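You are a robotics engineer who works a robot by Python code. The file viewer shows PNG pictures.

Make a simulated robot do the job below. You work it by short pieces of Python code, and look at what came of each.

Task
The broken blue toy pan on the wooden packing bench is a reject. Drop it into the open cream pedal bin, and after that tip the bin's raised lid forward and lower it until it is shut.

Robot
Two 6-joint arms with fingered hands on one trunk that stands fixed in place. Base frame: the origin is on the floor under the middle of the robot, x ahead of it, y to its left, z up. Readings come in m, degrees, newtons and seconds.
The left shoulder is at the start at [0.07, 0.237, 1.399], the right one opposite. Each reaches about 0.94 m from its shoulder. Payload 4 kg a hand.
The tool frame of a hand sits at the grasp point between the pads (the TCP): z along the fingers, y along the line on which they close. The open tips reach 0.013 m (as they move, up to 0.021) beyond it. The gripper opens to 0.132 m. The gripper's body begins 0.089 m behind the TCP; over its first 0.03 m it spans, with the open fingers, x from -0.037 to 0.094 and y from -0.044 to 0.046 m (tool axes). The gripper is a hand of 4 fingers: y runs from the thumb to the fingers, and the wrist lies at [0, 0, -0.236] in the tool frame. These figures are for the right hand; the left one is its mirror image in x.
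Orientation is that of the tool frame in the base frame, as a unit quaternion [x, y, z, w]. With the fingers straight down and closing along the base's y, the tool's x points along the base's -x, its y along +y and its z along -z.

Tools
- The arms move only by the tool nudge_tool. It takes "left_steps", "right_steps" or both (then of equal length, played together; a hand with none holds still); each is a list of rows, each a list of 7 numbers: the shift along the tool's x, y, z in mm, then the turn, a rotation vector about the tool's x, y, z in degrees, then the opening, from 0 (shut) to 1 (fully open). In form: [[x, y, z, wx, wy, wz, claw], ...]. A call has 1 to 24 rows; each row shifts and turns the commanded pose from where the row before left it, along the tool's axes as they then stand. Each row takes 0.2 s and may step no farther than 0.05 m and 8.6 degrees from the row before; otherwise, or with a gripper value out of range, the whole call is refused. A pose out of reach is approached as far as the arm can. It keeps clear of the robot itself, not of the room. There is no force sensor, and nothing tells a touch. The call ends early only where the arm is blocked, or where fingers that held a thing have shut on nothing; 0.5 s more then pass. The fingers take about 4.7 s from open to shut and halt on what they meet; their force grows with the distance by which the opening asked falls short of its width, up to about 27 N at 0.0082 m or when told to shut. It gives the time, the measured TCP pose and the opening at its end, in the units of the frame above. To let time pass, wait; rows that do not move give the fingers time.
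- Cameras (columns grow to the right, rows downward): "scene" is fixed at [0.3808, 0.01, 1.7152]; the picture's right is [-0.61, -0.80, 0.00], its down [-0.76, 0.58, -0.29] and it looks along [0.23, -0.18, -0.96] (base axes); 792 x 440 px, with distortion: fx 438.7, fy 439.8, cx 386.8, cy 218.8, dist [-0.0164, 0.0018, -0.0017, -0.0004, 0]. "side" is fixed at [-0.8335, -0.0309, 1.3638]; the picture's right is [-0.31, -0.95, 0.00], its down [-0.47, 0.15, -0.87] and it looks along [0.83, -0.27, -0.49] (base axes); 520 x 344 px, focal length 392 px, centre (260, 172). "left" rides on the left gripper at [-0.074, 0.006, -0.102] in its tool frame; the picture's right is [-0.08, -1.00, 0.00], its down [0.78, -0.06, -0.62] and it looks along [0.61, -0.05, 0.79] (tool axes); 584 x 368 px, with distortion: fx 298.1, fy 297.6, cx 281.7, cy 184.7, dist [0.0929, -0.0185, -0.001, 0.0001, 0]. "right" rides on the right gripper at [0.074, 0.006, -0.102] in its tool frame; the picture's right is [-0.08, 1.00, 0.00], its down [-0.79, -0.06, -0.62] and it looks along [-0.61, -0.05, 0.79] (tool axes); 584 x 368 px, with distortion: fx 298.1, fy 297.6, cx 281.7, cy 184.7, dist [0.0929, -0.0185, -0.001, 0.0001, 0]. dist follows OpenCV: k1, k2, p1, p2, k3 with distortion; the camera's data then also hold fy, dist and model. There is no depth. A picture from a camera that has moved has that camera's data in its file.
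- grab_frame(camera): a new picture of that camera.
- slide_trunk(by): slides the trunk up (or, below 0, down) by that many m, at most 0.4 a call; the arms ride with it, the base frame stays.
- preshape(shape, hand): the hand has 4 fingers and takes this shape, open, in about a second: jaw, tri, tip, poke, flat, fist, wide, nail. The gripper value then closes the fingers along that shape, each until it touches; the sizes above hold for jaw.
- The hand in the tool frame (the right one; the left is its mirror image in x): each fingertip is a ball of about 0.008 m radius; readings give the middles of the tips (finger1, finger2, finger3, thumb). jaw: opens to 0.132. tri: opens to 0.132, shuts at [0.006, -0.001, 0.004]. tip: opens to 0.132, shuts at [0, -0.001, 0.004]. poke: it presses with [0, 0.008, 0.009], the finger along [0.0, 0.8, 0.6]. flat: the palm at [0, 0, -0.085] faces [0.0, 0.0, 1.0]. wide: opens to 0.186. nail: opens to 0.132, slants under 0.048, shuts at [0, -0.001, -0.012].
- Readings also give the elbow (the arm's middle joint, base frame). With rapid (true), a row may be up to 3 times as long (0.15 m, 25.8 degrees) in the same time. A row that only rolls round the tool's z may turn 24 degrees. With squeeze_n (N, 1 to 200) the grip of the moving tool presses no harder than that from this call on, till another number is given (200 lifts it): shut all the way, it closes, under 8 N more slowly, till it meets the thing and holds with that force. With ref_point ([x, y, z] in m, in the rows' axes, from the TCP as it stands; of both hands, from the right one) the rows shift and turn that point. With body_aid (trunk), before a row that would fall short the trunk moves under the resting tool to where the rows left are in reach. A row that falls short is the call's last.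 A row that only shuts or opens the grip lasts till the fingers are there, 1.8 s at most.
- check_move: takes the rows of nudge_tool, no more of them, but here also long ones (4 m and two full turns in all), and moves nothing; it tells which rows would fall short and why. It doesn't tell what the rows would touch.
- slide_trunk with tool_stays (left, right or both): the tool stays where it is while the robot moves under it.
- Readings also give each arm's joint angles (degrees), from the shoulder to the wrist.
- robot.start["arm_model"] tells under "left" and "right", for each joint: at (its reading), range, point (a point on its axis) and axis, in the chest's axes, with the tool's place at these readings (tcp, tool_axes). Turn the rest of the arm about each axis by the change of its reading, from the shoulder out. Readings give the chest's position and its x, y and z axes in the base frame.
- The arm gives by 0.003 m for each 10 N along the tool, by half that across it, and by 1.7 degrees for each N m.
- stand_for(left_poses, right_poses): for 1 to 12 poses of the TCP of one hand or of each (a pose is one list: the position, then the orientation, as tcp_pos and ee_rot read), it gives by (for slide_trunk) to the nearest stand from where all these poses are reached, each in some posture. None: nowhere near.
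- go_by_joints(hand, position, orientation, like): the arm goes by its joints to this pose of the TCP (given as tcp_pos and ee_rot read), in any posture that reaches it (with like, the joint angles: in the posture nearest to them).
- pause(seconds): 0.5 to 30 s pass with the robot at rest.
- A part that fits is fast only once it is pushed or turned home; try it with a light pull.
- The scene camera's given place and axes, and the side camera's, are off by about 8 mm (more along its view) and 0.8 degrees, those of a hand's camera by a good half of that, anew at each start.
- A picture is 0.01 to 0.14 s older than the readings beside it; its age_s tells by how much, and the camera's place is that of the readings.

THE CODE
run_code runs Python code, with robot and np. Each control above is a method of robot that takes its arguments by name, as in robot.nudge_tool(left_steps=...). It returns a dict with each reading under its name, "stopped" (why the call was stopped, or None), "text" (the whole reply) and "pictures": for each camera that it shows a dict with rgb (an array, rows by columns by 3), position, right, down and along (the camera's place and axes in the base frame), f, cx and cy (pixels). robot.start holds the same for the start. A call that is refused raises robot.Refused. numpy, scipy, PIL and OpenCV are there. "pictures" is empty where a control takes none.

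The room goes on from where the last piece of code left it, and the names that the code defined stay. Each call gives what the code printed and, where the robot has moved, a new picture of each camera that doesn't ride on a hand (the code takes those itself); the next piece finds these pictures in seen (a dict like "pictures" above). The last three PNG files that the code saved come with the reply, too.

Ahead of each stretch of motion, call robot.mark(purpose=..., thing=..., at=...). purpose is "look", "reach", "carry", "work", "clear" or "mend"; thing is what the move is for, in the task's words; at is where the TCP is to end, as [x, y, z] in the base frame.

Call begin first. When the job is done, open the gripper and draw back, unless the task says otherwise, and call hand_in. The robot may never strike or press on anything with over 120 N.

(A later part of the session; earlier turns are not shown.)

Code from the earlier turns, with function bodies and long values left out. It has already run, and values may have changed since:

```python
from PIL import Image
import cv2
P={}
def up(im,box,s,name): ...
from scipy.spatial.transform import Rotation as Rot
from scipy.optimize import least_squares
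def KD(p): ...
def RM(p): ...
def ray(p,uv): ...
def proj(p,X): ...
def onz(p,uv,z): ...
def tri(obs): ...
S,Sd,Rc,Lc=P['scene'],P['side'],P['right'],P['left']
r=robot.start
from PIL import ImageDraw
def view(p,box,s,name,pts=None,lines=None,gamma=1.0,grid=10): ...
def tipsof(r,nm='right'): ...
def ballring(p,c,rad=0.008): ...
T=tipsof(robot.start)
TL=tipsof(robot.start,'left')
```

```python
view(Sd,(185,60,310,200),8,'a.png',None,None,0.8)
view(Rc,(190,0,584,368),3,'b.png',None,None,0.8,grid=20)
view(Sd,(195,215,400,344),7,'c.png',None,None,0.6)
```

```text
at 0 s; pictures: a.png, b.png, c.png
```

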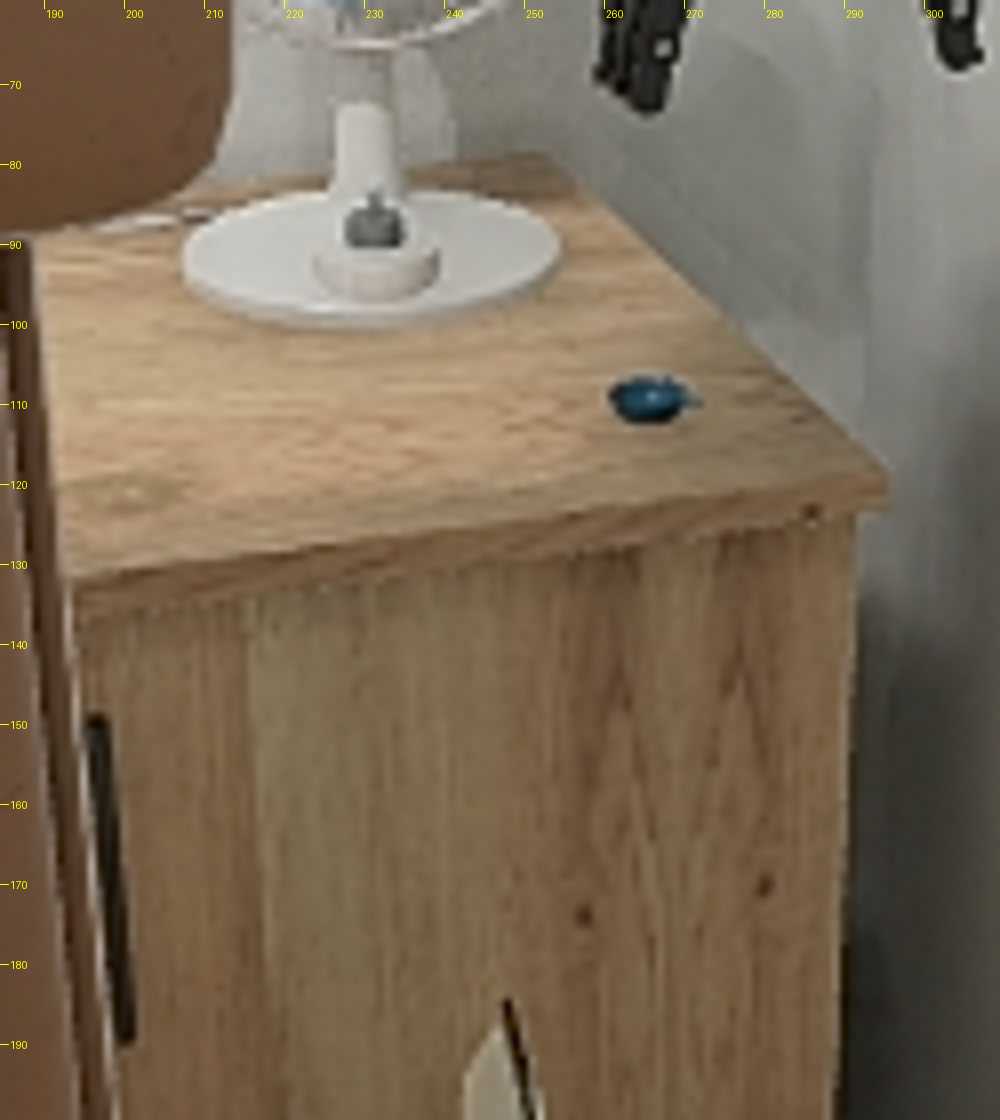

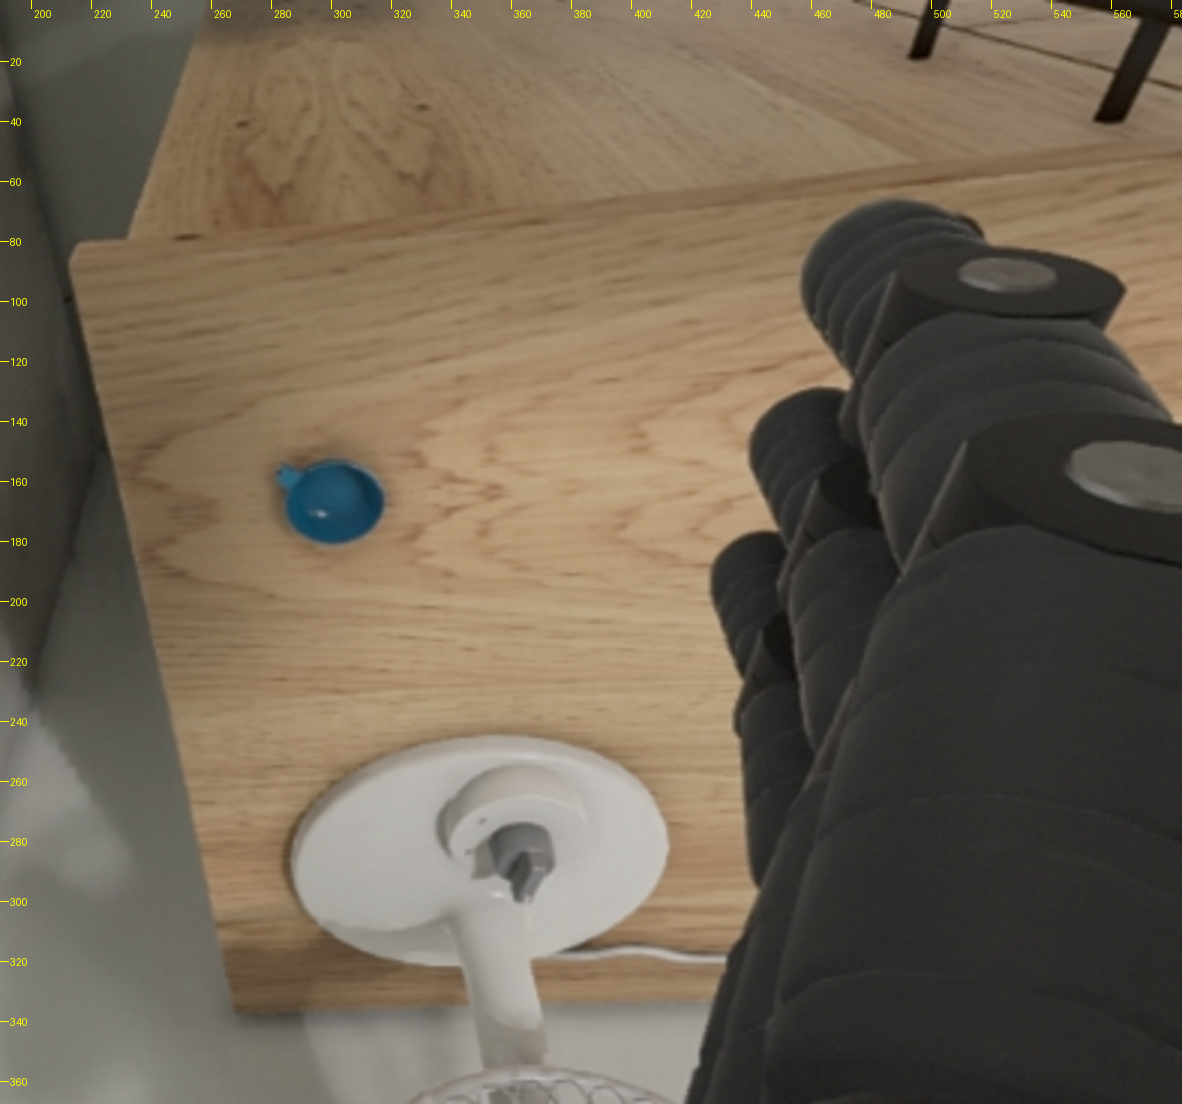

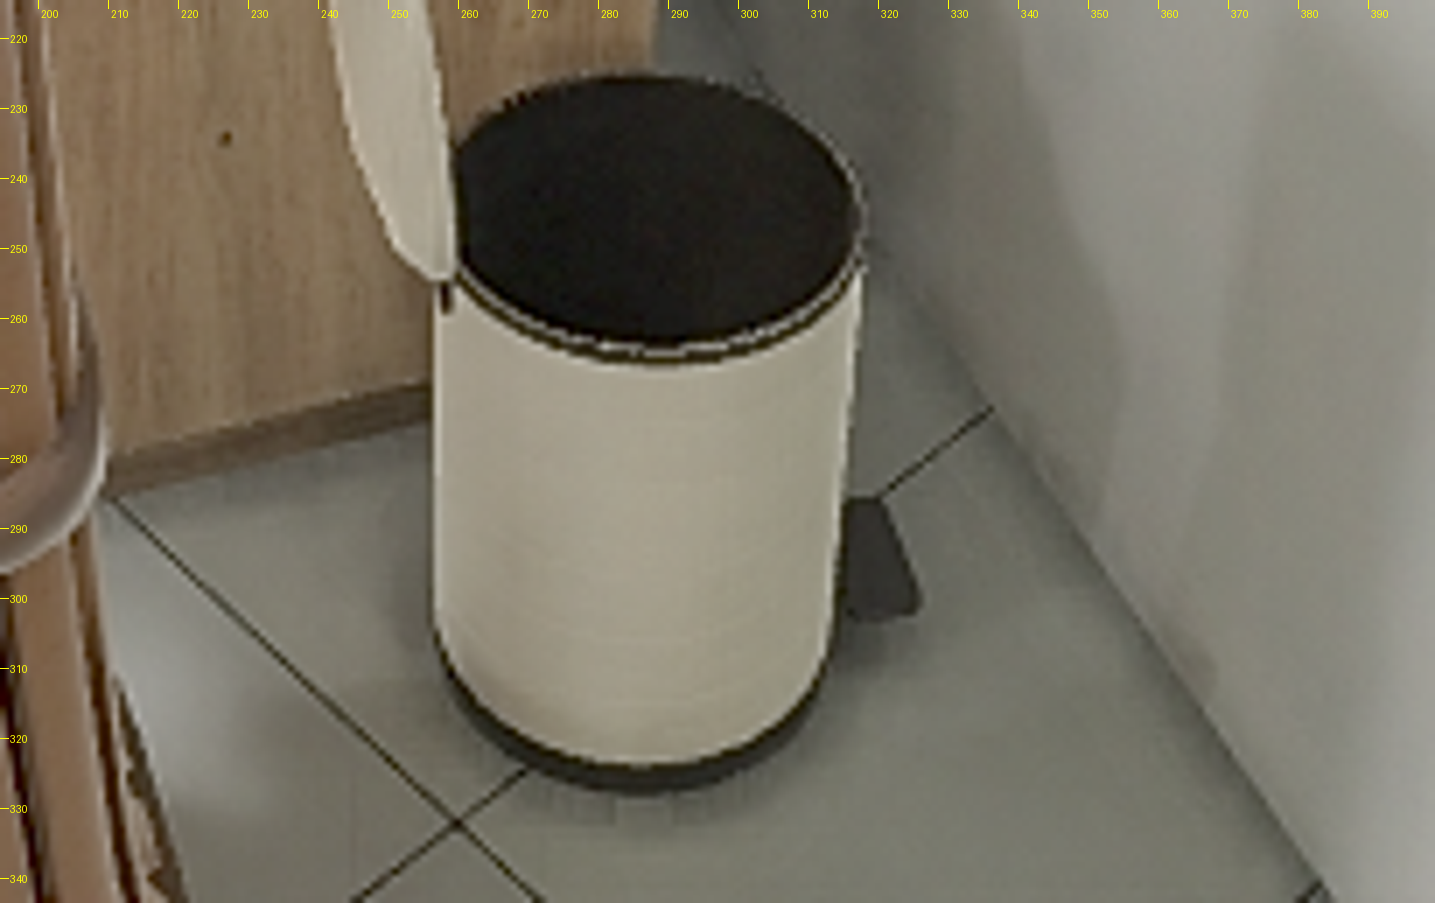

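```python
def corr(p,c):
    q=dict(p); R=RM(p)
    u,_,vt=np.linalg.svd(R); R=u@vt
    q['position']=np.array(p['position'])+R.T@c[:3]
    R2=Rot.from_rotvec(c[3:]).as_matrix()@R
    q['right'],q['down'],q['along']=R2
    return q
pics={'S':('scene',S),'D':('side',Sd),'R':('right',Rc),'L':('left',Lc)}
LM=[ # name, zconstraint, obs
('t1',0,{'S':(492.9,333.5),'D':(259.8,332.2)}),
('t2',0,{'S':(542.0,223.6),'D':(336.4,272.6)}),
('t3',0,{'S':(611.7,300),'D':(383.4,340.5)}),
('ke',None,{'D':(286,123.5),'R':(251.8,78.5)}),
('kd1',None,{'D':(280.1,170.1),'R':(270.2,40.8)}),
('kd2',None,{'D':(257.5,174),'R':(330.3,35)}),
('cf','H',{'D':(295.6,118.3),'R':(212.5,87)}),
('cr','H',{'D':(253.3,78.5),'R':(268,337.5)}),
('dot',None,{'S':(447,100.2),'R':(350.2,273)}),
('ktip',None,{'S':(433.7,86.5),'R':(363.5,299.5),'D':(231.4,84)}),
('pan',None,{'S':(518.9,146.5),'R':(301.2,167.3),'D':(265.4,108.7)}),
('hnd',None,{'S':(530.5,147.2),'R':(282.5,156),'D':(271.7,109.6)}),
('k1','H',{'S':(221.3,338.2),'L':(262,134.3)}),
('k2','H',{'S':(247.2,378.5),'L':(259.3,196.8)}),
('c1','H',{'S':(316.7,249),'L':(498.5,123)}),
('c2','H',{'S':(382.5,241),'L':(569.5,182.5)}),
('k3','H',{'S':(420.3,246),'L':(582,218.7)}),
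('l1',None,{'S':(273.5,344.2),'L':(320.7,198)}),
('l2',None,{'S':(280.5,354.2),'L':(318,212.5)}),
]
nom=np.array([[0.023,0.074,0.005],[0,0.074,0.005],[-0.023,0.074,0.005],[0,-0.0755,0.004]])
def tn(r,nm):
    n=nom*np.array([1 if nm=='right' else -1,1,1])
    return np.array(r[nm+'_tcp_pos'])+Rot.from_quat(r[nm+'_ee_rot']).apply(n)
T=tn(robot.start,'right');TL=tn(robot.start,'left')
KN=[('S',T[0],(590.6,181.5),1),('S',T[1],(581.2,172),1),('S',T[2],(571.8,162.3),1),('S',TL[3],(193.5,251.7),1),
('D',T[0],(265.5,71.4),.6),('D',T[3],(304.2,65.6),.6),
('R',T[0],(484.5,90.5),2),('R',T[1],(463,149),2),('R',T[2],(447.5,194.5),2),('R',T[3],(91.5,174.5),2),
('L',TL[0],(78,106),2),('L',TL[1],(98,159.5),2),('L',TL[2],(112.5,202),2),('L',TL[3],(453.5,184.5),2)]
cams=['scene','side','right','left']
def BA():
    X0=np.array([tri([(pics[k][1],uv) for k,uv in o.items()])[0] for _,_,o in LM])
    def res(x):
        C={c:x[6*i:6*i+6] for i,c in enumerate(cams)};H=x[24];X=x[25:].reshape(-1,3)
        Q={k:corr(p,C[c]) for k,(c,p) in pics.items()};r=[]
        for c in cams:
            s=1 if c in('scene','side') else .6
            r+=list(C[c]/(s*np.array([.006,.006,.01,.01,.01,.01])))
        for (n,z,o),Xi in zip(LM,X):
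            for k,uv in o.items(): r+=list((proj(Q[k],Xi)[0]-uv)/.6)
            if z is not None: r.append((Xi[2]-(H if z=='H' else z))/.0007)
        for k,Xi,uv,s in KN: r+=list((proj(Q[k],Xi)[0]-uv)/s)
        return np.array(r)
    sol=least_squares(res,np.r_[np.zeros(24),.8,X0.ravel()],loss='soft_l1',x_scale=0.01)
    x=sol.x;C={c:x[6*i:6*i+6] for i,c in enumerate(cams)}
    sd=np.sqrt(np.diag(np.linalg.inv(sol.jac.T@sol.jac)))
    print(C,'H',x[24],sd[24],'rms',np.sqrt(np.mean(sol.fun**2)),np.abs(sol.fun).max())
    for (n,_,_),Xi,s in zip(LM,x[25:].reshape(-1,3),sd[25:].reshape(-1,3)): print(n,Xi,s)
    return C,x[24],{n:Xi for (n,_,_),Xi in zip(LM,x[25:].reshape(-1,3))}
C,H,XL=BA()
```

```text
{'scene': array([-0.0021,  0.0006, -0.0047,  0.0001, -0.0133, -0.0051]), 'side': array([ 0.0014,  0.0024, -0.0007,  0.0074, -0.0002, -0.0007]), 'right': array([ 0.004 ,  0.0017,  0.0065,  0.0014, -0.0011, -0.0032]), 'left': array([ 0.0013, -0.0002,  0.0002,  0.002 , -0.0001,  0.0048])} H 0.7994068544941431 0.0020069376509548936 rms 0.3667980682935403 1.891087110909003
t1 [ 0.177  -0.3661 -0.    ] [0.0046 0.0034 0.0007]
t2 [ 0.3797 -0.8204  0.    ] [0.0048 0.0043 0.0007]
t3 [-0.0163 -0.8212  0.    ] [0.0048 0.0041 0.0007]
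ke [ 0.4457 -0.5596  0.7836] [0.0016 0.0013 0.0032]
kd1 [ 0.4574 -0.5463  0.5767] [0.0023 0.0021 0.0037]
kd2 [ 0.4575 -0.4493  0.5759] [0.0022 0.002  0.0036]
cf [ 0.4461 -0.5995  0.7994] [0.0014 0.0013 0.002 ]
cr [ 0.9949 -0.6013  0.7994] [0.0074 0.0028 0.0021]
dot [ 0.7297 -0.4468  0.8357] [0.0022 0.0015 0.0024]
ktip [ 0.7633 -0.4307  0.8592] [0.0025 0.0016 0.0023]
pan [ 0.5459 -0.5116  0.8126] [0.0016 0.0011 0.0021]
hnd [ 0.5287 -0.5328  0.8115] [0.0016 0.0012 0.0023]
k1 [0.6028 0.2516 0.7993] [0.0014 0.001  0.0021]
k2 [0.5059 0.2516 0.7993] [0.0017 0.0011 0.0021]
c1 [ 0.6358 -0.008   0.7994] [0.0012 0.0012 0.002 ]
c2 [ 0.5634 -0.1317  0.7997] [0.0014 0.0016 0.0021]
k3 [ 0.5048 -0.1878  0.7993] [0.0015 0.0015 0.0021]
l1 [0.5256 0.1713 0.8164] [0.0016 0.0009 0.0023]
l2 [0.5011 0.171  0.8179] [0.0016 0.001  0.0023]
at 0 s; pictures: none, as the robot has not moved
```

```python
S2,D2,R2=corr(S,C['scene']),corr(Sd,C['side']),corr(Rc,C['right'])
sp=lambda x,y:(455+x/8-.5,220+y/8-.5)
dp=lambda x,y:(220+x/6-.5,170+y/6-.5)
rimS=[sp(*a) for a in [(345,275),(420,187),(500,145),(590,130),(700,148),(800,205),(880,295),(925,390),(935,480),(915,575),(860,665),(780,728),(690,752)]]
rimD=[dp(*a) for a in [(250,390),(300,350),(400,328),(500,348),(570,402),(595,460),(575,522),(510,562),(420,577),(330,563),(265,525)]]
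def f(x):
    return [np.linalg.norm(onz(p,uv,x[2])[:2]-x[:2])-x[3] for p,L in((S2,rimS),(D2,rimD)) for uv in L]
s=least_squares(f,[.3,-.5,.35,.12]);print(s.x,np.abs(s.fun).max());BIN=s.x
a,ea=tri([(S2,sp(445,418)),(D2,dp(170,90))]);b,eb=tri([(S2,sp(570,615)),(D2,dp(186,165))]);print(a,b,ea,eb)
b,eb=tri([(S2,sp(570,615)),(D2,dp(188,183))]);print(b,eb)
b,eb=tri([(S2,sp(570,615)),(D2,dp(184,150))]);print(b,eb)
for uv in [(285,167.5),(318,166.5),(301,152.7),(300.5,181.2),(282.5,156)]: print(onz(R2,uv,.8126))
def circ(c,r,u=(1,0,0),v=(0,1,0)):
    t=np.linspace(0,2*np.pi,72)[:,None];return np.array(c)+r*(np.cos(t)*np.array(u)+np.sin(t)*np.array(v))
view(S2,(455,220,595,345),8,'a.png',None,[circ(BIN[:3],BIN[3]),circ([*BIN[:2],0.02],BIN[3])],0.6)
view(D2,(230,175,330,275),11,'b.png',None,[circ(BIN[:3],BIN[3])],0.6)
```

```text
[ 0.2778 -0.5146  0.3435  0.1237] 0.004549360203386629
[ 0.3368 -0.371   0.6115] [ 0.2655 -0.3606  0.6045] [0.0018, 0.0018] [0.0002, 0.0002]
[ 0.2644 -0.3629  0.5929] [0.0013, 0.0013]
[ 0.2664 -0.3586  0.6142] [0.0014, 0.0014]
[ 0.5446 -0.5313  0.8126]
[ 0.5465 -0.4914  0.8126]
[ 0.5252 -0.5111  0.8126]
[ 0.5672 -0.5134  0.8126]
[ 0.5279 -0.533   0.8126]
at 0 s; pictures: a.png, b.png
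```

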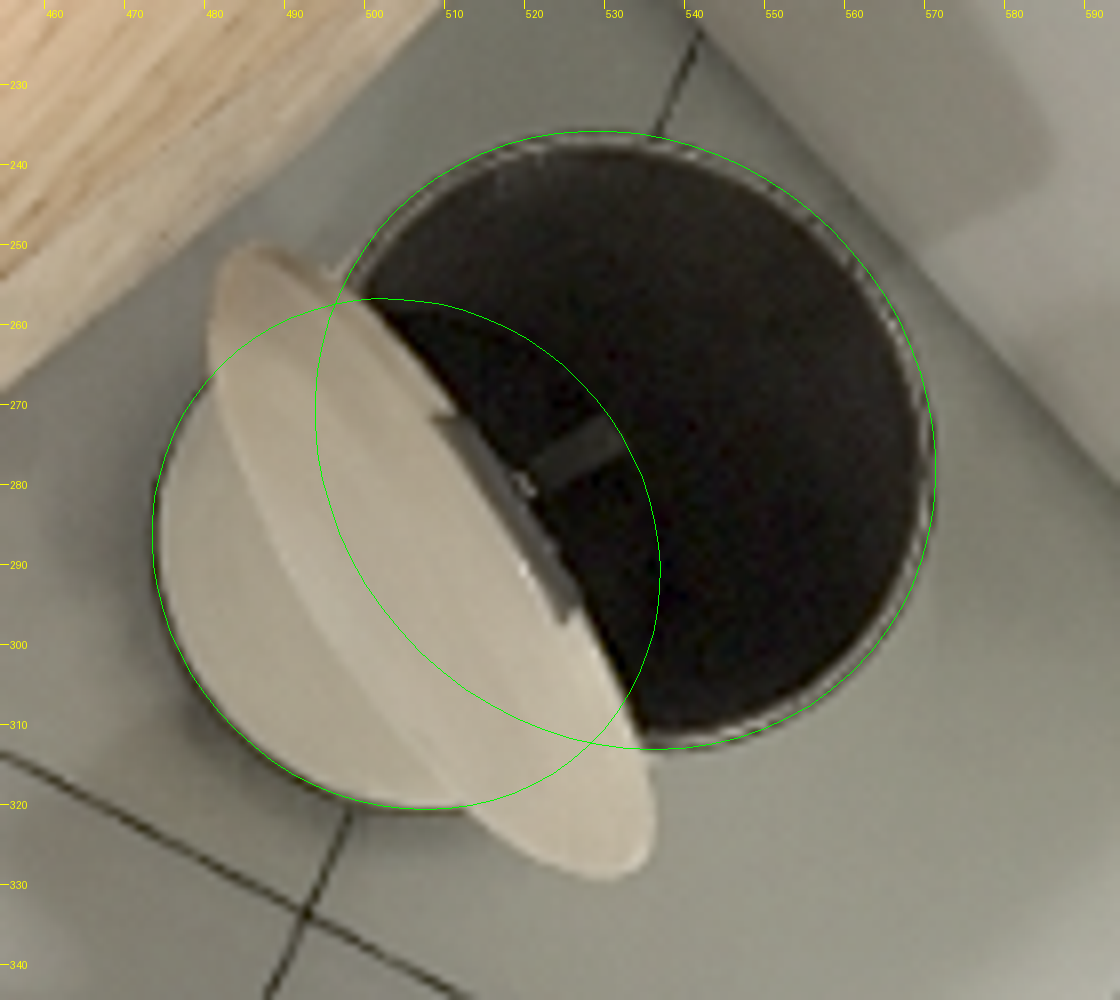

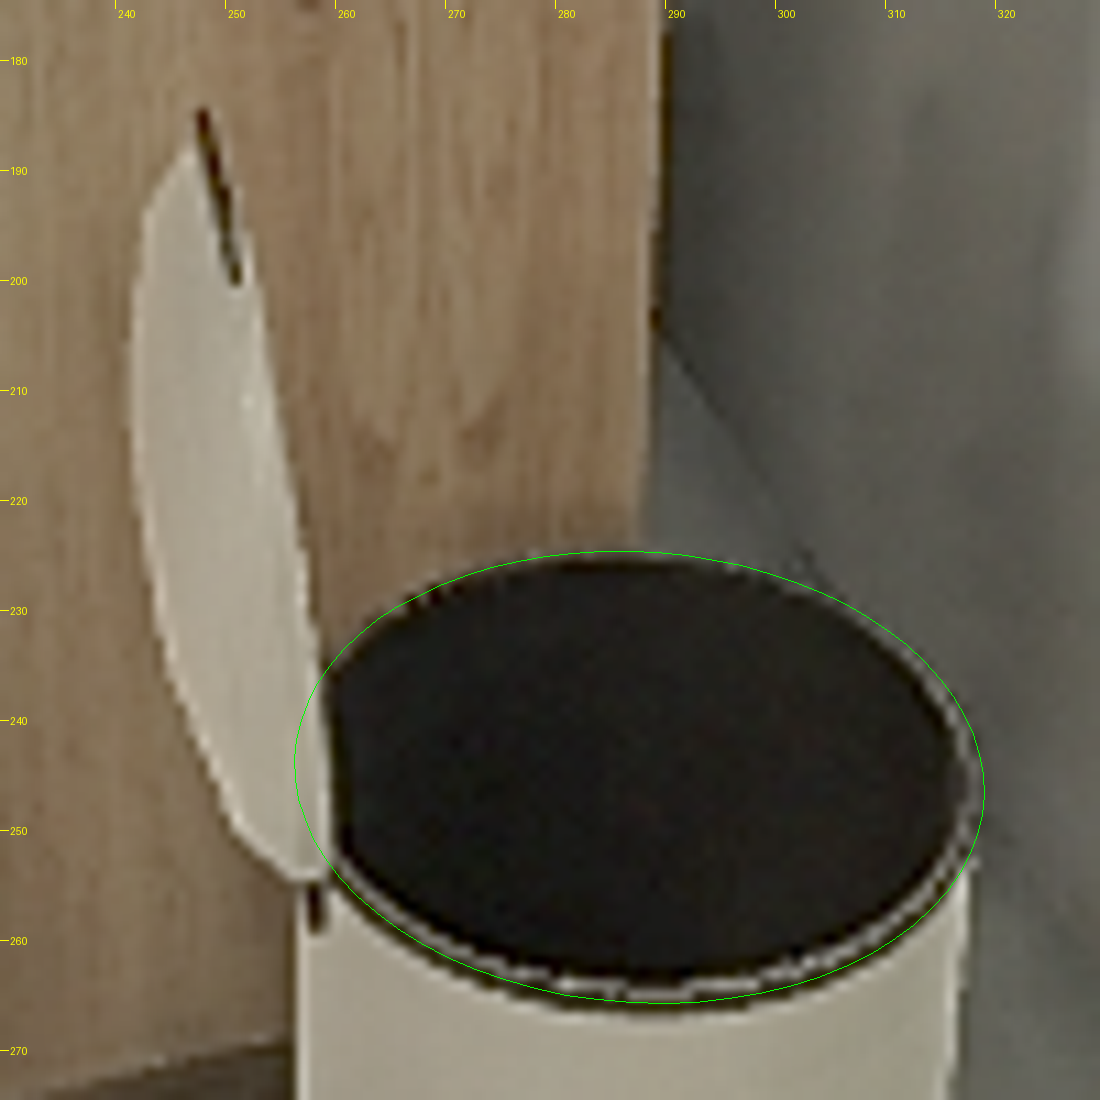

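```python
AM=robot.start['arm_model']
def fk(q,hand='right',zs=1.3996):
    m=AM[hand];R=np.eye(3);t=np.zeros(3);pts=[]
    for i in range(7):
        p=np.array(m['point'][i]);a=np.array(m['axis'][i]);pts.append(R@p+t)
        if np.linalg.norm(a)<.5: continue
        Ri=Rot.from_rotvec(a/np.linalg.norm(a)*np.radians(q[i]-m['at'][i])).as_matrix()
        t=t+R@(p-Ri@p);R=R@Ri
    o=np.array([0.0007,0,zs])
    return R@np.array(m['tcp'])+t+o,R@np.array(m['tool_axes']).T,np.array(pts)+o
def ik(p,Rm,q0,hand='right',zs=1.3996):
    m=AM[hand];idx=[0,1,3,4,5,6];rg=np.array(m['range'])[idx]
    def f(x):
        q=np.zeros(7);q[idx]=x;pp,RR,_=fk(q,hand,zs)
        return np.r_[(pp-p)*1000,np.degrees(Rot.from_matrix(RR@Rm.T).as_rotvec())*3]
    s=least_squares(f,np.clip(np.array(q0)[idx],rg[:,0]+.01,rg[:,1]-.01),bounds=(rg[:,0],rg[:,1]))
    q=np.zeros(7);q[idx]=s.x;return q,np.linalg.norm(s.fun)
RD=np.diag([-1.,1,-1])
def Rz(a): return Rot.from_euler('z',a,degrees=True).as_matrix()
def Rax(ax,a): return Rot.from_rotvec(np.array(ax,float)/np.linalg.norm(ax)*np.radians(a)).as_matrix()
q0=robot.start['right_joint angles']
print('fan hub',tri([(S2,(455,36)),(D2,(229.5,34.5))]))
for p,R,zs in [([.546,-.5116,.9],Rz(25)@RD,1.4),([.546,-.5116,.815],Rz(25)@RD,1.4),([.546,-.5116,.815],Rz(25)@RD,1.37),([.27,-.54,.80],Rz(0)@RD,1.4),([.27,-.54,.4],Rz(0)@RD,1.0)]:
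    q,e=ik(np.array(p),R,q0,zs=zs);print(p,q,round(e,2),fk(q,zs=zs)[2][[3,5]].ravel())
qL=robot.start['left_joint angles']
for p in [[.3,.45,1.01],[.28,.40,1.01],[.3,.3,1.01],[.25,.35,.95],[.3,.35,.95]]:
    q,e=ik(np.array(p),RD,qL,'left');print(p,q,round(e,2),fk(q,'left')[2][[3,5]].ravel())
# lid frame
yaw=-8.5;U=Rz(yaw)@[1,0,0];F=Rz(yaw)@[0,-1,0];Z=np.array([0,0,1.])
HG=np.array([BIN[0],BIN[1],.347])-.128*F
def lidax(th):
    t=np.radians(th);return np.cos(t)*F+np.sin(t)*Z,-np.sin(t)*F+np.cos(t)*Z
def lidR(th,a,b):
    r,n=lidax(th);z=np.cos(np.radians(a))*U-np.sin(np.radians(a))*r
    x=np.cross(n,z);R=np.array([x,n,z]).T
    return R@Rax([1,0,0],b)
for zs in [1.0,.95]:
  q=q0
  for th,a,b in [(95,60,-20),(75,55,-8),(55,48,4),(35,42,16),(15,35,28),(0,30,35)]:
    r,n=lidax(th);p=HG+.26*r-.025*U;R=lidR(th,a,b)
    q,e=ik(p,R,q,zs=zs);print(th,p,R[:,2],q.round(0),round(e,2),fk(q,zs=zs)[2][[3,5]].ravel())
```

```text
fan hub (array([ 0.7302, -0.4234,  1.0655]), [0.0002, 0.0002])
[0.546, -0.5116, 0.9] [  22.0977   32.9949    0.       69.924    30.4308  -94.9884 -125.8178] 0.0 [ 0.2124 -0.4318  1.1336  0.546  -0.5116  1.1364]
[0.546, -0.5116, 0.815] [  24.133    28.1959    0.       54.5331   25.7921  -82.3388 -131.0626] 0.0 [ 0.2281 -0.4059  1.1249  0.546  -0.5116  1.0514]
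[0.546, -0.5116, 0.815] [  22.8558   29.8762    0.       60.8479   27.362   -87.155  -129.0643] 0.0 [ 0.2199 -0.4151  1.0961  0.546  -0.5116  1.0514]
[0.27, -0.54, 0.8] [-35.6125  59.3587   0.      96.2034  55.8373 -57.7381 -83.6942] 0.0 [-0.0106 -0.5449  1.2336  0.27   -0.54    1.0364]
[0.27, -0.54, 0.4] [-35.6125  59.3587   0.      96.2034  55.8373 -57.7381 -83.6942] 0.0 [-0.0106 -0.5449  0.8336  0.27   -0.54    0.6364]
[0.3, 0.45, 1.01] [-30.9602  89.9814   0.     126.7705  71.1857 -75.2083 130.7332] 36.0 [0.0971 0.5952 1.3838 0.3478 0.4158 1.2335]
[0.28, 0.4, 1.01] [-34.1292  89.9775   0.     136.549   64.4519 -74.2379 141.657 ] 26.19 [0.0961 0.5952 1.3823 0.3095 0.3688 1.2379]
[0.3, 0.3, 1.01] [ -16.4817   38.251     0.      142.8083   41.2476 -115.      123.1428] 1.38 [0.0205 0.4587 1.1212 0.2988 0.302  1.2462]
[0.25, 0.35, 0.95] [-42.4835  72.244    0.     139.5275  46.8039 -74.5095 138.7351] 0.0 [0.0196 0.5781 1.2982 0.25   0.35   1.1863]
[0.3, 0.35, 0.95] [-26.0234  51.123    0.     133.6258  44.5428 -94.1176 122.5704] 0.0 [-0.0002  0.5158  1.1841  0.3     0.35    1.1863]
95 [ 0.2753 -0.3619  0.606 ] [ 0.5046  0.1974 -0.8405] [-66.  85.   0. 144. -12. -54.   7.] 63.77 [ 0.0518 -0.5934  0.9579  0.1662 -0.3366  0.7614]
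75 [ 0.262  -0.4509  0.5981] [ 0.6127  0.2566 -0.7475] [-66.  73.   0. 140. -21. -60.  13.] 110.95 [-0.0103 -0.5801  0.9302  0.1517 -0.3488  0.7355]
55 [ 0.2499 -0.5318  0.56  ] [ 0.7146  0.2654 -0.6473] [ -66.   70.    0.   80. -154.  -56.  162.] 76.64 [-0.0287 -0.5735  0.922   0.0788 -0.6561  0.607 ]
35 [ 0.2405 -0.595   0.4961] [ 0.761   0.2591 -0.5947] [ -66.   68.    0.   77. -150.  -48.  172.] 23.58 [-0.0404 -0.5685  0.9168  0.0549 -0.6685  0.6028]
15 [ 0.2348 -0.6327  0.4143] [ 0.7697  0.2567 -0.5846] [ -63.   62.    0.   80. -140.  -30.  172.] 44.48 [-0.0651 -0.5527  0.8946  0.0503 -0.6316  0.5814]
0 [ 0.2335 -0.6415  0.347 ] [ 0.7622  0.3002 -0.5736] [ -51.   49.    0.   77. -140.  -17.  172.] 84.42 [-0.0916 -0.5068  0.8265  0.059  -0.5898  0.5298]
95 [ 0.2753 -0.3619  0.606 ] [ 0.5046  0.1974 -0.8405] [-35.  90.   0. 144.  50. -65. -24.] 95.76 [ 0.0959 -0.595   0.9324  0.2809 -0.3371  0.8024]
75 [ 0.262  -0.4509  0.5981] [ 0.6127  0.2566 -0.7475] [-66.  73.   0. 144. -25. -67.  15.] 130.01 [-0.0116 -0.5797  0.8797  0.1485 -0.3328  0.7034]
55 [ 0.2499 -0.5318  0.56  ] [ 0.7146  0.2654 -0.6473] [ -66.   73.    0.   76. -155.  -68.  166.] 104.97 [-0.0153 -0.5785  0.878   0.0856 -0.6861  0.5684]
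35 [ 0.2405 -0.595   0.4961] [ 0.761   0.2591 -0.5947] [ -66.   69.    0.   73. -149.  -59.  172.] 53.82 [-0.037  -0.57    0.8683  0.0498 -0.689   0.5585]
15 [ 0.2348 -0.6327  0.4143] [ 0.7697  0.2567 -0.5846] [ -66.   65.    0.   79. -137.  -39.  172.] 34.37 [-0.0534 -0.5624  0.861   0.0449 -0.6482  0.5438]
0 [ 0.2335 -0.6415  0.347 ] [ 0.7622  0.3002 -0.5736] [ -62.   61.    0.   83. -128.  -23.  172.] 69.35 [-0.0678 -0.5506  0.8419  0.058  -0.6143  0.5292]
at 0 s; pictures: none, as the robot has not moved
```

```python
import itertools
m=AM['right']
def wr(q1,q2,q4):
    p=np.tile(np.array(m['point'][5]),(len(q1),1))
    for i,qq in ((3,q4),(1,q2),(0,q1)):
        a=np.array(m['axis'][i]);a/=np.linalg.norm(a);c=np.array(m['point'][i])
        p=Rot.from_rotvec(np.radians(qq-m['at'][i])[:,None]*a).apply(p-c)+c
    return p
rng=np.random.default_rng(0);N=1500000
q1=rng.uniform(-63,60,N);q2=rng.uniform(-20,144,N);q4=rng.uniform(8,141,N)
W=wr(q1,q2,q4)
ys=np.arange(-.3,-.79,-.04)
print('min x;  y=',ys)
for dz in np.arange(0.0,-.66,-.05):
    row=[]
    for y in ys:
        k=(abs(W[:,1]-y)<.008)&(abs(W[:,2]-dz)<.008)
        row.append('%.2f/%.2f'%(W[k,0].min(),W[k,0].max()) if k.any() else '    --   ')
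    print('%.2f'%dz,' '.join(row))
```

```text
min x;  y= [-0.3  -0.34 -0.38 -0.42 -0.46 -0.5  -0.54 -0.58 -0.62 -0.66 -0.7  -0.74 -0.78]
0.00 0.35/0.70 0.34/0.70 0.36/0.69 0.39/0.68 0.41/0.67 0.43/0.66 0.44/0.65 0.44/0.63 0.44/0.62 0.44/0.60 0.42/0.57 0.41/0.54 0.39/0.50
-0.05 0.35/0.72 0.34/0.71 0.36/0.71 0.39/0.70 0.41/0.69 0.42/0.68 0.43/0.66 0.44/0.65 0.44/0.62 0.43/0.60 0.42/0.57 0.40/0.54 0.38/0.50
-0.10 0.33/0.73 0.32/0.73 0.34/0.72 0.37/0.71 0.40/0.70 0.41/0.69 0.42/0.67 0.43/0.66 0.43/0.64 0.42/0.61 0.41/0.57 0.39/0.54 0.37/0.50
-0.15 0.31/0.73 0.29/0.73 0.32/0.72 0.35/0.72 0.37/0.70 0.39/0.69 0.40/0.67 0.41/0.66 0.41/0.63 0.40/0.61 0.39/0.58 0.37/0.54 0.34/0.49
-0.20 0.27/0.73 0.25/0.73 0.28/0.72 0.32/0.71 0.34/0.70 0.36/0.69 0.38/0.67 0.38/0.65 0.38/0.63 0.37/0.60 0.36/0.56 0.34/0.53 0.31/0.48
-0.25 0.20/0.72 0.17/0.72 0.21/0.71 0.26/0.70 0.30/0.69 0.32/0.67 0.33/0.66 0.34/0.63 0.34/0.61 0.33/0.58 0.32/0.54 0.29/0.50 -0.30/0.45
-0.30 0.10/0.71 0.12/0.70 0.15/0.69 0.19/0.68 0.23/0.67 0.25/0.65 0.27/0.63 0.28/0.61 0.28/0.58 -0.40/0.55 -0.37/0.51 -0.33/0.47 -0.28/0.41
-0.35 0.07/0.68 0.09/0.68 0.10/0.67 0.12/0.66 -0.49/0.64 -0.48/0.62 -0.46/0.60 -0.44/0.58 -0.41/0.55 -0.38/0.52 -0.34/0.47 -0.29/0.43 -0.23/0.37
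-0.40 -0.51/0.65 -0.50/0.64 -0.50/0.63 -0.48/0.62 -0.47/0.61 -0.45/0.59 -0.43/0.57 -0.41/0.54 -0.37/0.51 -0.33/0.48 -0.29/0.43 -0.23/0.37 -0.16/0.30
-0.45 -0.47/0.61 -0.47/0.60 -0.45/0.60 -0.45/0.58 -0.43/0.57 -0.41/0.55 -0.39/0.53 -0.35/0.50 -0.32/0.46 -0.28/0.42 -0.23/0.36 -0.15/0.29 -0.04/0.17
-0.50 -0.43/0.57 -0.42/0.56 -0.41/0.55 -0.40/0.54 -0.38/0.52 -0.36/0.50 -0.33/0.47 -0.30/0.44 -0.26/0.40 -0.21/0.34 -0.13/0.27 -0.00/0.14     --   
-0.55 -0.37/0.51 -0.36/0.51 -0.35/0.49 -0.34/0.47 -0.32/0.46 -0.29/0.43 -0.26/0.39 -0.22/0.36 -0.16/0.31 -0.09/0.23     --        --        --   
-0.60 -0.30/0.44 -0.30/0.43 -0.28/0.42 -0.26/0.40 -0.24/0.37 -0.21/0.35 -0.16/0.30 -0.09/0.23 0.05/0.10     --        --        --        --   
-0.65 -0.21/0.34 -0.19/0.33 -0.18/0.32 -0.15/0.29 -0.11/0.25 -0.05/0.19     --        --        --        --        --        --        --
at 0 s; pictures: none, as the robot has not moved
```

```python
from scipy.spatial.transform import Slerp
last=robot.start
def pose(r,h='right'): return np.array(r[h+'_tcp_pos'],float),Rot.from_quat(r[h+'_ee_rot']).as_matrix()
def rows_from(p,R,way):
    out=[]
    for p2,R2_,c in way:
        d=R.T@(np.array(p2)-p)*1000;w=np.degrees(Rot.from_matrix(R.T@R2_).as_rotvec())
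        out.append([*map(float,d),*map(float,w),float(c)]);p,R=np.array(p2),R2_
    return out
def ease(n):
    t=np.arange(1,n+1)/n;return t*t*(3-2*t)
def bez(P_,s):
    P_=[np.array(a,float) for a in P_]
    while len(P_)>1:P_=[a*(1-s)+b*s for a,b in zip(P_[:-1],P_[1:])]
    return P_[0]
def slerp(Ra,Rb,s): return Ra@Rot.from_rotvec(Rot.from_matrix(Ra.T@Rb).as_rotvec()*s).as_matrix()
def brief(r):
    print({k:r[k] for k in ['stopped','time','right_tcp_pos','right_ee_rot','right_gripper_width','right_fingertips','right_joint angles','right_elbow','chest position','left_tcp_pos']})
p0,R0=pose(last);RG=Rz(25)@RD;pg=np.array([.546,-.5116,.862])
way=[(bez([p0,[.535,-.513,.95],pg],s),slerp(R0,RG,s),0.52) for s in ease(12)]
rows=rows_from(p0,R0,way)
print(robot.check_move(right_steps=rows)['text'])
robot.mark(purpose='reach',thing='broken blue toy pan',at=[.546,-.5116,.816])
last=robot.nudge_tool(right_steps=rows);brief(last)
g=robot.grab_frame(camera='right');Rb=g['pictures']['right'];Rb2=corr(Rb,C['right']);r_b=last
T=tipsof(last)
view(Rb2,(100,0,484,300),4,'a.png',T,[ballring(Rb2,c) for c in T]+[circ([.546,-.5116,.8126],.0203)],0.8,grid=20)
Db=robot.grab_frame(camera='side')['pictures']['side'];Db2=corr(Db,C['side'])
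view(Db2,(230,20,310,125),10,'b.png',T,[ballring(Db2,c) for c in T],0.7)
```

```text
every row is in reach
right fingertips at the last pose, as now bent (base frame): [[0.493, -0.455, 0.857], [0.514, -0.445, 0.857], [0.535, -0.435, 0.857], [0.577, -0.58, 0.858]]
{'stopped': None, 'time': 2.9, 'right_tcp_pos': [0.5437, -0.5117, 0.8624], 'right_ee_rot': [-0.214, 0.977, 0.003, -0.002], 'right_gripper_width': 0.0681, 'right_fingertips': [[0.0235, 0.042, 0.0054], [0.001, 0.0411, 0.0044], [-0.023, 0.0423, 0.0048], [0.0002, -0.0439, 0.0035]], 'right_joint angles': [22.5, 31.0, 0.0, 63.8, 28.7, -90.0, -127.9], 'right_elbow': [0.2145, -0.4222, 1.1265], 'chest position': [0.0007, 0.0, 1.3996], 'left_tcp_pos': [0.6991, 0.2368, 1.011]}
at 3 s; pictures: scene, side, a.png, b.png
```

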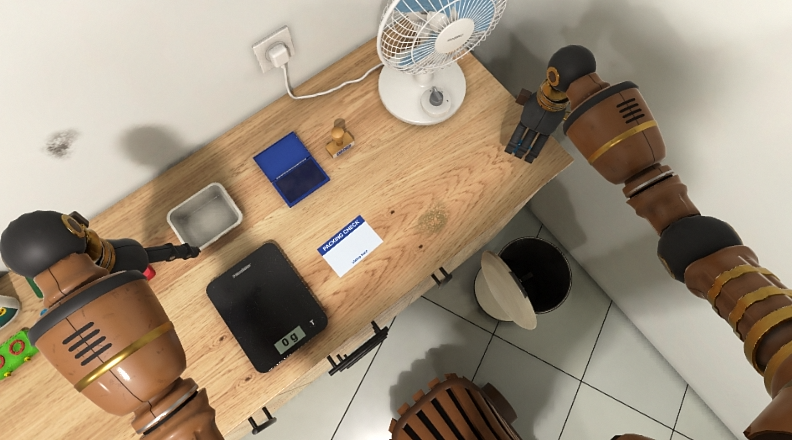

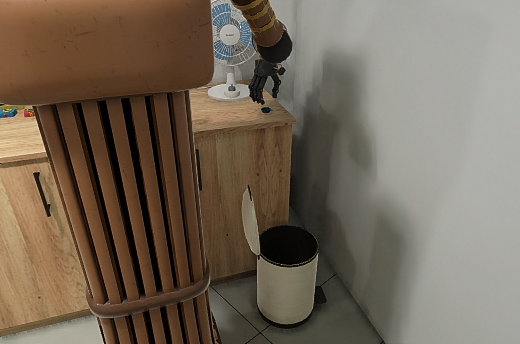

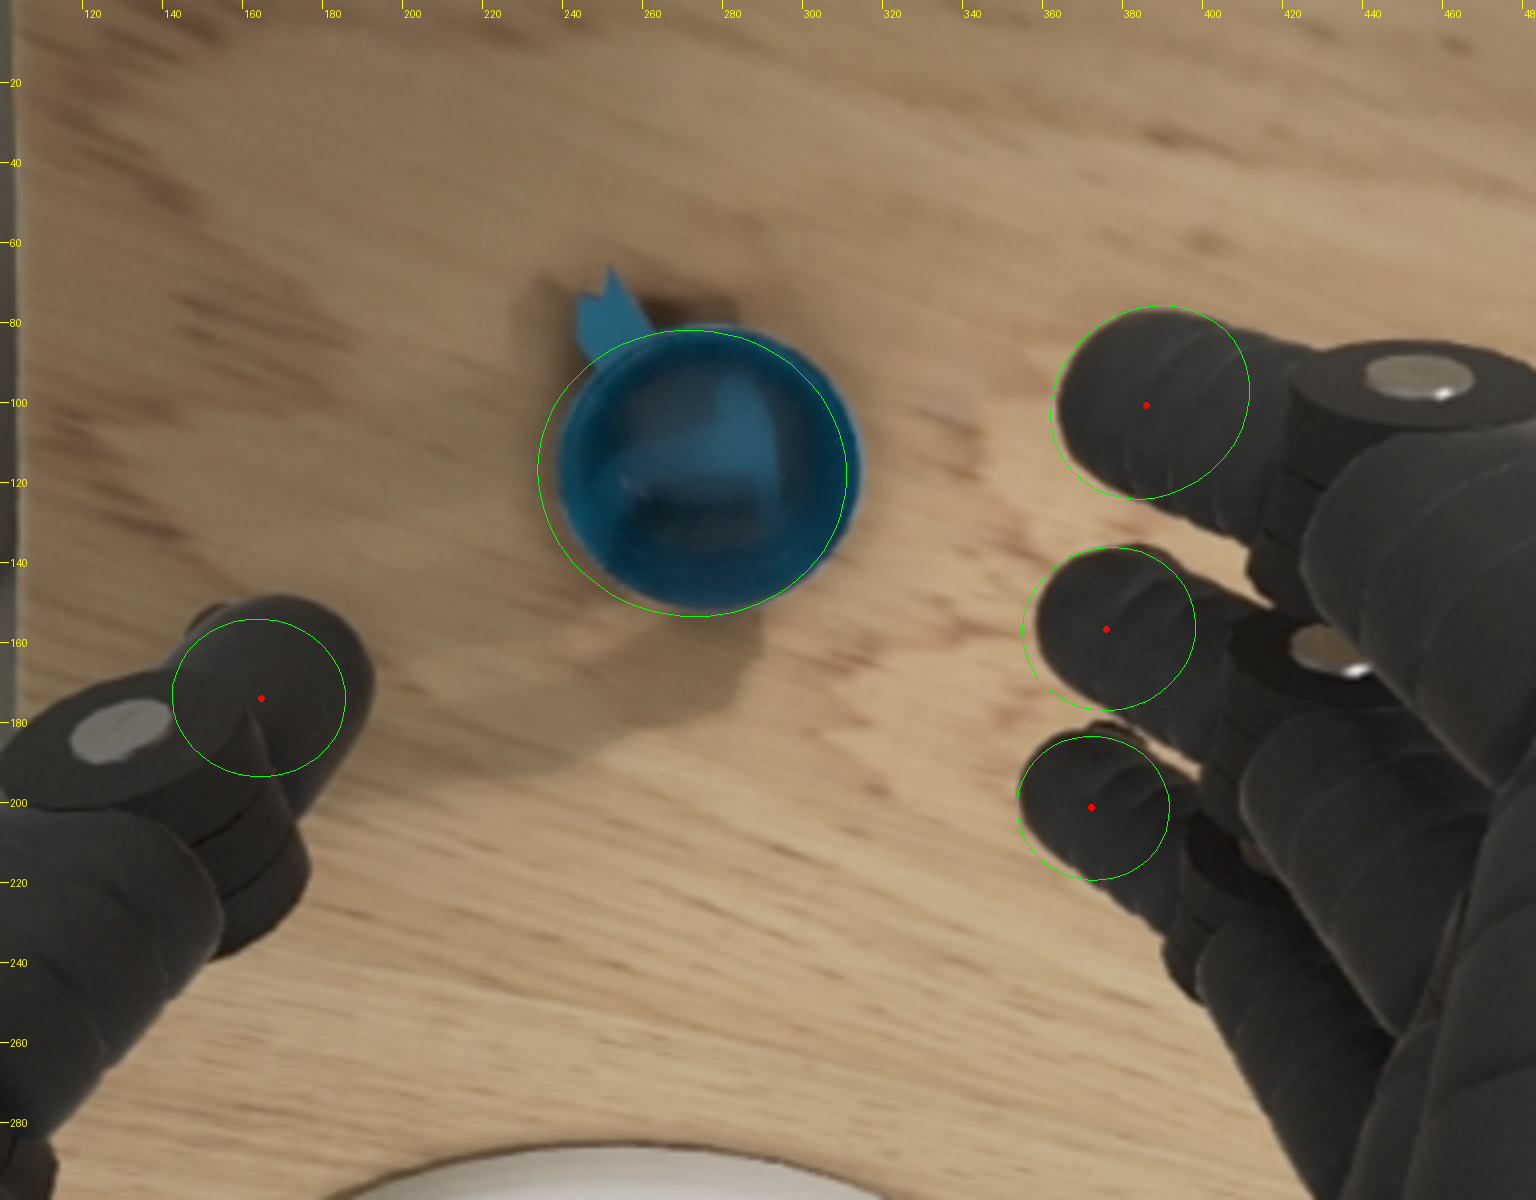

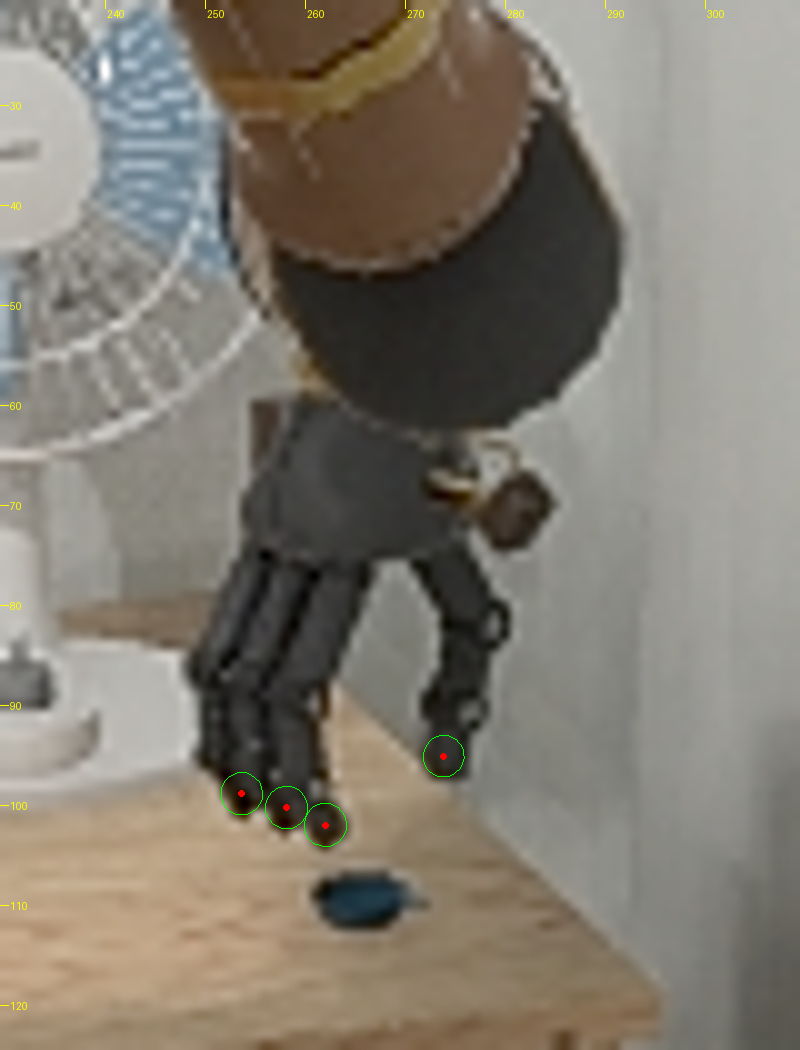

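```python
def rect(p,z,x0,x1,y0,y1,res=.0007):
    xs=np.arange(x0,x1,res);ys=np.arange(y0,y1,res);G=np.stack(np.meshgrid(xs,ys,indexing='ij'),-1)
    X=np.c_[G.reshape(-1,2),np.full(G.shape[0]*G.shape[1],z)]
    uv=proj(p,X).reshape(len(xs),len(ys),2).astype(np.float32)
    g=cv2.remap(p['rgb'][...,1].astype(np.float32),uv[...,0],uv[...,1],cv2.INTER_CUBIC)
    g=np.log(g.clip(1));return cv2.GaussianBlur(g,(0,0),1.5)-cv2.GaussianBlur(g,(0,0),7)
pics['B']=('right',Rb)
new=[]
for uv in [(150,60),(150,110),(200,30),(340,40),(335,100),(325,170),(270,220),(220,240),(320,240),(400,40),(460,40)]:
    X=onz(Rb2,uv,H);w=.014;mg=.007
    a=rect(Rb2,H,X[0]-w,X[0]+w,X[1]-w,X[1]+w);b=rect(R2,H,X[0]-w-mg,X[0]+w+mg,X[1]-w-mg,X[1]+w+mg)
    mm=cv2.matchTemplate(b,a,cv2.TM_CCOEFF_NORMED);i,j=np.unravel_index(mm.argmax(),mm.shape)
    d=np.array([i*.0007-mg,j*.0007-mg,0]);print(uv,X,d,mm.max())
    if mm.max()>.6:new.append(('w%d'%len(new),'H',{'B':uv,'R':tuple(proj(R2,X+d)[0])}))
LM+=new
LM[10][2]['B']=(276.8,117.7)
T=tipsof(r_b);KN+=[('B',T[0],(387,101),2),('B',T[1],(378.5,156.5),2),('B',T[2],(372.5,200),2),('B',T[3],(168,171),2)]
C,H,XL=BA()
Rb2=corr(Rb,C['right']);S2,D2,R2=corr(S,C['scene']),corr(Sd,C['side']),corr(Rc,C['right'])
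for uv in [(238.5,116),(315,117),(277,80),(277,152.5)]: print(onz(Rb2,uv,XL['pan'][2]))
```

```text
(150, 60) [ 0.5426 -0.5772  0.7994] [ 0.0021 -0.0028  0.    ] 0.9495827
(150, 110) [ 0.5696 -0.5753  0.7994] [ 0.0021 -0.0028  0.    ] 0.9367583
(200, 30) [ 0.5205 -0.5567  0.7994] [ 0.007  -0.0056  0.    ] 0.7860912
(340, 40) [ 0.5015 -0.4928  0.7994] [0.0014 0.0028 0.    ] 0.32439595
(335, 100) [ 0.5289 -0.4815  0.7994] [ 0.007  -0.0042  0.    ] 0.80294657
(325, 170) [ 0.5734 -0.4663  0.7994] [ 0.0021 -0.0021  0.    ] 0.9684936
(270, 220) [ 0.6287 -0.4853  0.7994] [ 0.0021 -0.0021  0.    ] 0.9289802
(220, 240) [ 0.6624 -0.5152  0.7994] [ 0.0021 -0.0028  0.    ] 0.92288387
(320, 240) [ 0.6363 -0.441   0.7994] [ 0.0028 -0.0014  0.    ] 0.9488255
(400, 40) [ 0.4922 -0.4656  0.7994] [-0.0049 -0.0014  0.    ] 0.19468664
(460, 40) [ 0.4833 -0.4388  0.7994] [-0.0056  0.0021  0.    ] 0.2687686
{'scene': array([-0.0025, -0.0033, -0.004 ,  0.0056, -0.014 , -0.0056]), 'side': array([ 0.0023,  0.0001, -0.0055,  0.0101,  0.0011, -0.0014]), 'right': array([ 0.002 ,  0.0032,  0.0058, -0.0076, -0.0109, -0.0021]), 'left': array([ 0.0015, -0.0006,  0.0002,  0.0055,  0.0015,  0.0038])} H 0.8001990297639159 0.0015432141923676847 rms 0.7812975770383316 5.608329526299846
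t1 [ 0.1721 -0.3629 -0.    ] [0.0042 0.0031 0.0007]
t2 [ 0.3744 -0.8166  0.    ] [0.0042 0.004  0.0007]
t3 [-0.0215 -0.8181  0.    ] [0.0043 0.0038 0.0007]
ke [ 0.444  -0.5585  0.783 ] [0.0014 0.001  0.0032]
kd1 [ 0.4536 -0.5436  0.5769] [0.0016 0.0015 0.0037]
kd2 [ 0.4531 -0.4465  0.5767] [0.0014 0.0014 0.0035]
cf [ 0.4443 -0.5983  0.8001] [0.001  0.001  0.0016]
cr [ 0.9821 -0.5954  0.8003] [0.0045 0.002  0.0017]
dot [ 0.727  -0.4445  0.8352] [0.0019 0.0011 0.0019]
ktip [ 0.7599 -0.4283  0.8586] [0.0023 0.0013 0.0018]
pan [ 0.5441 -0.5105  0.8117] [0.0009 0.0005 0.0017]
hnd [ 0.527  -0.5314  0.811 ] [0.0014 0.0009 0.0022]
k1 [0.6021 0.2518 0.8001] [0.0015 0.0009 0.0017]
k2 [0.5051 0.252  0.8001] [0.0018 0.0011 0.0017]
c1 [ 0.6347 -0.0075  0.8001] [0.0012 0.0011 0.0016]
c2 [ 0.5621 -0.1309  0.8005] [0.0014 0.0015 0.0017]
k3 [ 0.5034 -0.187   0.8001] [0.0014 0.0015 0.0017]
l1 [0.5248 0.1717 0.8172] [0.0016 0.0009 0.0021]
l2 [0.5003 0.1714 0.8187] [0.0017 0.001  0.0022]
w0 [ 0.5425 -0.5779  0.8001] [0.0009 0.0007 0.0017]
w1 [ 0.5693 -0.5757  0.8001] [0.0011 0.0007 0.0017]
w2 [ 0.5204 -0.5577  0.8003] [0.0007 0.0006 0.0017]
w3 [ 0.5283 -0.4825  0.8006] [0.0007 0.0008 0.0017]
w4 [ 0.5726 -0.4668  0.8002] [0.001  0.0008 0.0016]
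w5 [ 0.6273 -0.4856  0.8002] [0.0016 0.0008 0.0017]
w6 [ 0.6605 -0.5152  0.8002] [0.0019 0.0007 0.0017]
w7 [ 0.635  -0.4412  0.8001] [0.0017 0.0011 0.0017]
[ 0.5501 -0.5299  0.8117]
[ 0.5367 -0.4917  0.8117]
[ 0.5255 -0.5172  0.8117]
[ 0.5641 -0.5032  0.8117]
at 3 s; pictures: none, as the robot has not moved
```

```python
LM=[l for l in LM if l[0] not in('w2','w3')]
import io,contextlib
with contextlib.redirect_stdout(io.StringIO()): C,H,XL=BA()
print(C,H,XL['pan'])
S2,D2,R2=corr(S,C['scene']),corr(Sd,C['side']),corr(Rc,C['right'])
p0,R0=pose(last);pg=np.array([XL['pan'][0],XL['pan'][1],.8145])
way=[(bez([p0,pg],s),R0,0.44) for s in ease(5)]
last=robot.nudge_tool(right_steps=rows_from(p0,R0,way));brief(last)
def look(cam): return corr(robot.grab_frame(camera=cam)['pictures'][cam],C[cam])
Q=look('right');T=tipsof(last)
view(Q,(100,40,484,300),3,'a.png',T,[ballring(Q,c) for c in T]+[circ(XL['pan'],.0203)],0.8,grid=20)
```

```text
{'scene': array([-0.0024, -0.003 , -0.004 ,  0.0053, -0.0141, -0.0053]), 'side': array([ 0.0023,  0.0003, -0.0053,  0.0099,  0.001 , -0.0011]), 'right': array([ 0.0022,  0.0031,  0.0058, -0.0066, -0.0097, -0.002 ]), 'left': array([ 0.0016, -0.0004,  0.0002,  0.0034,  0.002 ,  0.0043])} 0.7991122861793835 [ 0.544  -0.5106  0.8121]
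{'stopped': None, 'time': 4.3, 'right_tcp_pos': [0.5457, -0.5105, 0.8126], 'right_ee_rot': [-0.214, 0.977, 0.003, -0.001], 'right_gripper_width': 0.0581, 'right_fingertips': [[0.0231, 0.0373, 0.0053], [0.0006, 0.0368, 0.0044], [-0.0228, 0.0375, 0.005], [0.0001, -0.038, 0.0033]], 'right_joint angles': [24.3, 28.2, 0.0, 54.3, 26.1, -82.6, -130.9], 'right_elbow': [0.2259, -0.4064, 1.124], 'chest position': [0.0005, 0.0003, 1.3997], 'left_tcp_pos': [0.699, 0.2369, 1.011]}
at 4 s; pictures: scene, side, a.png
```

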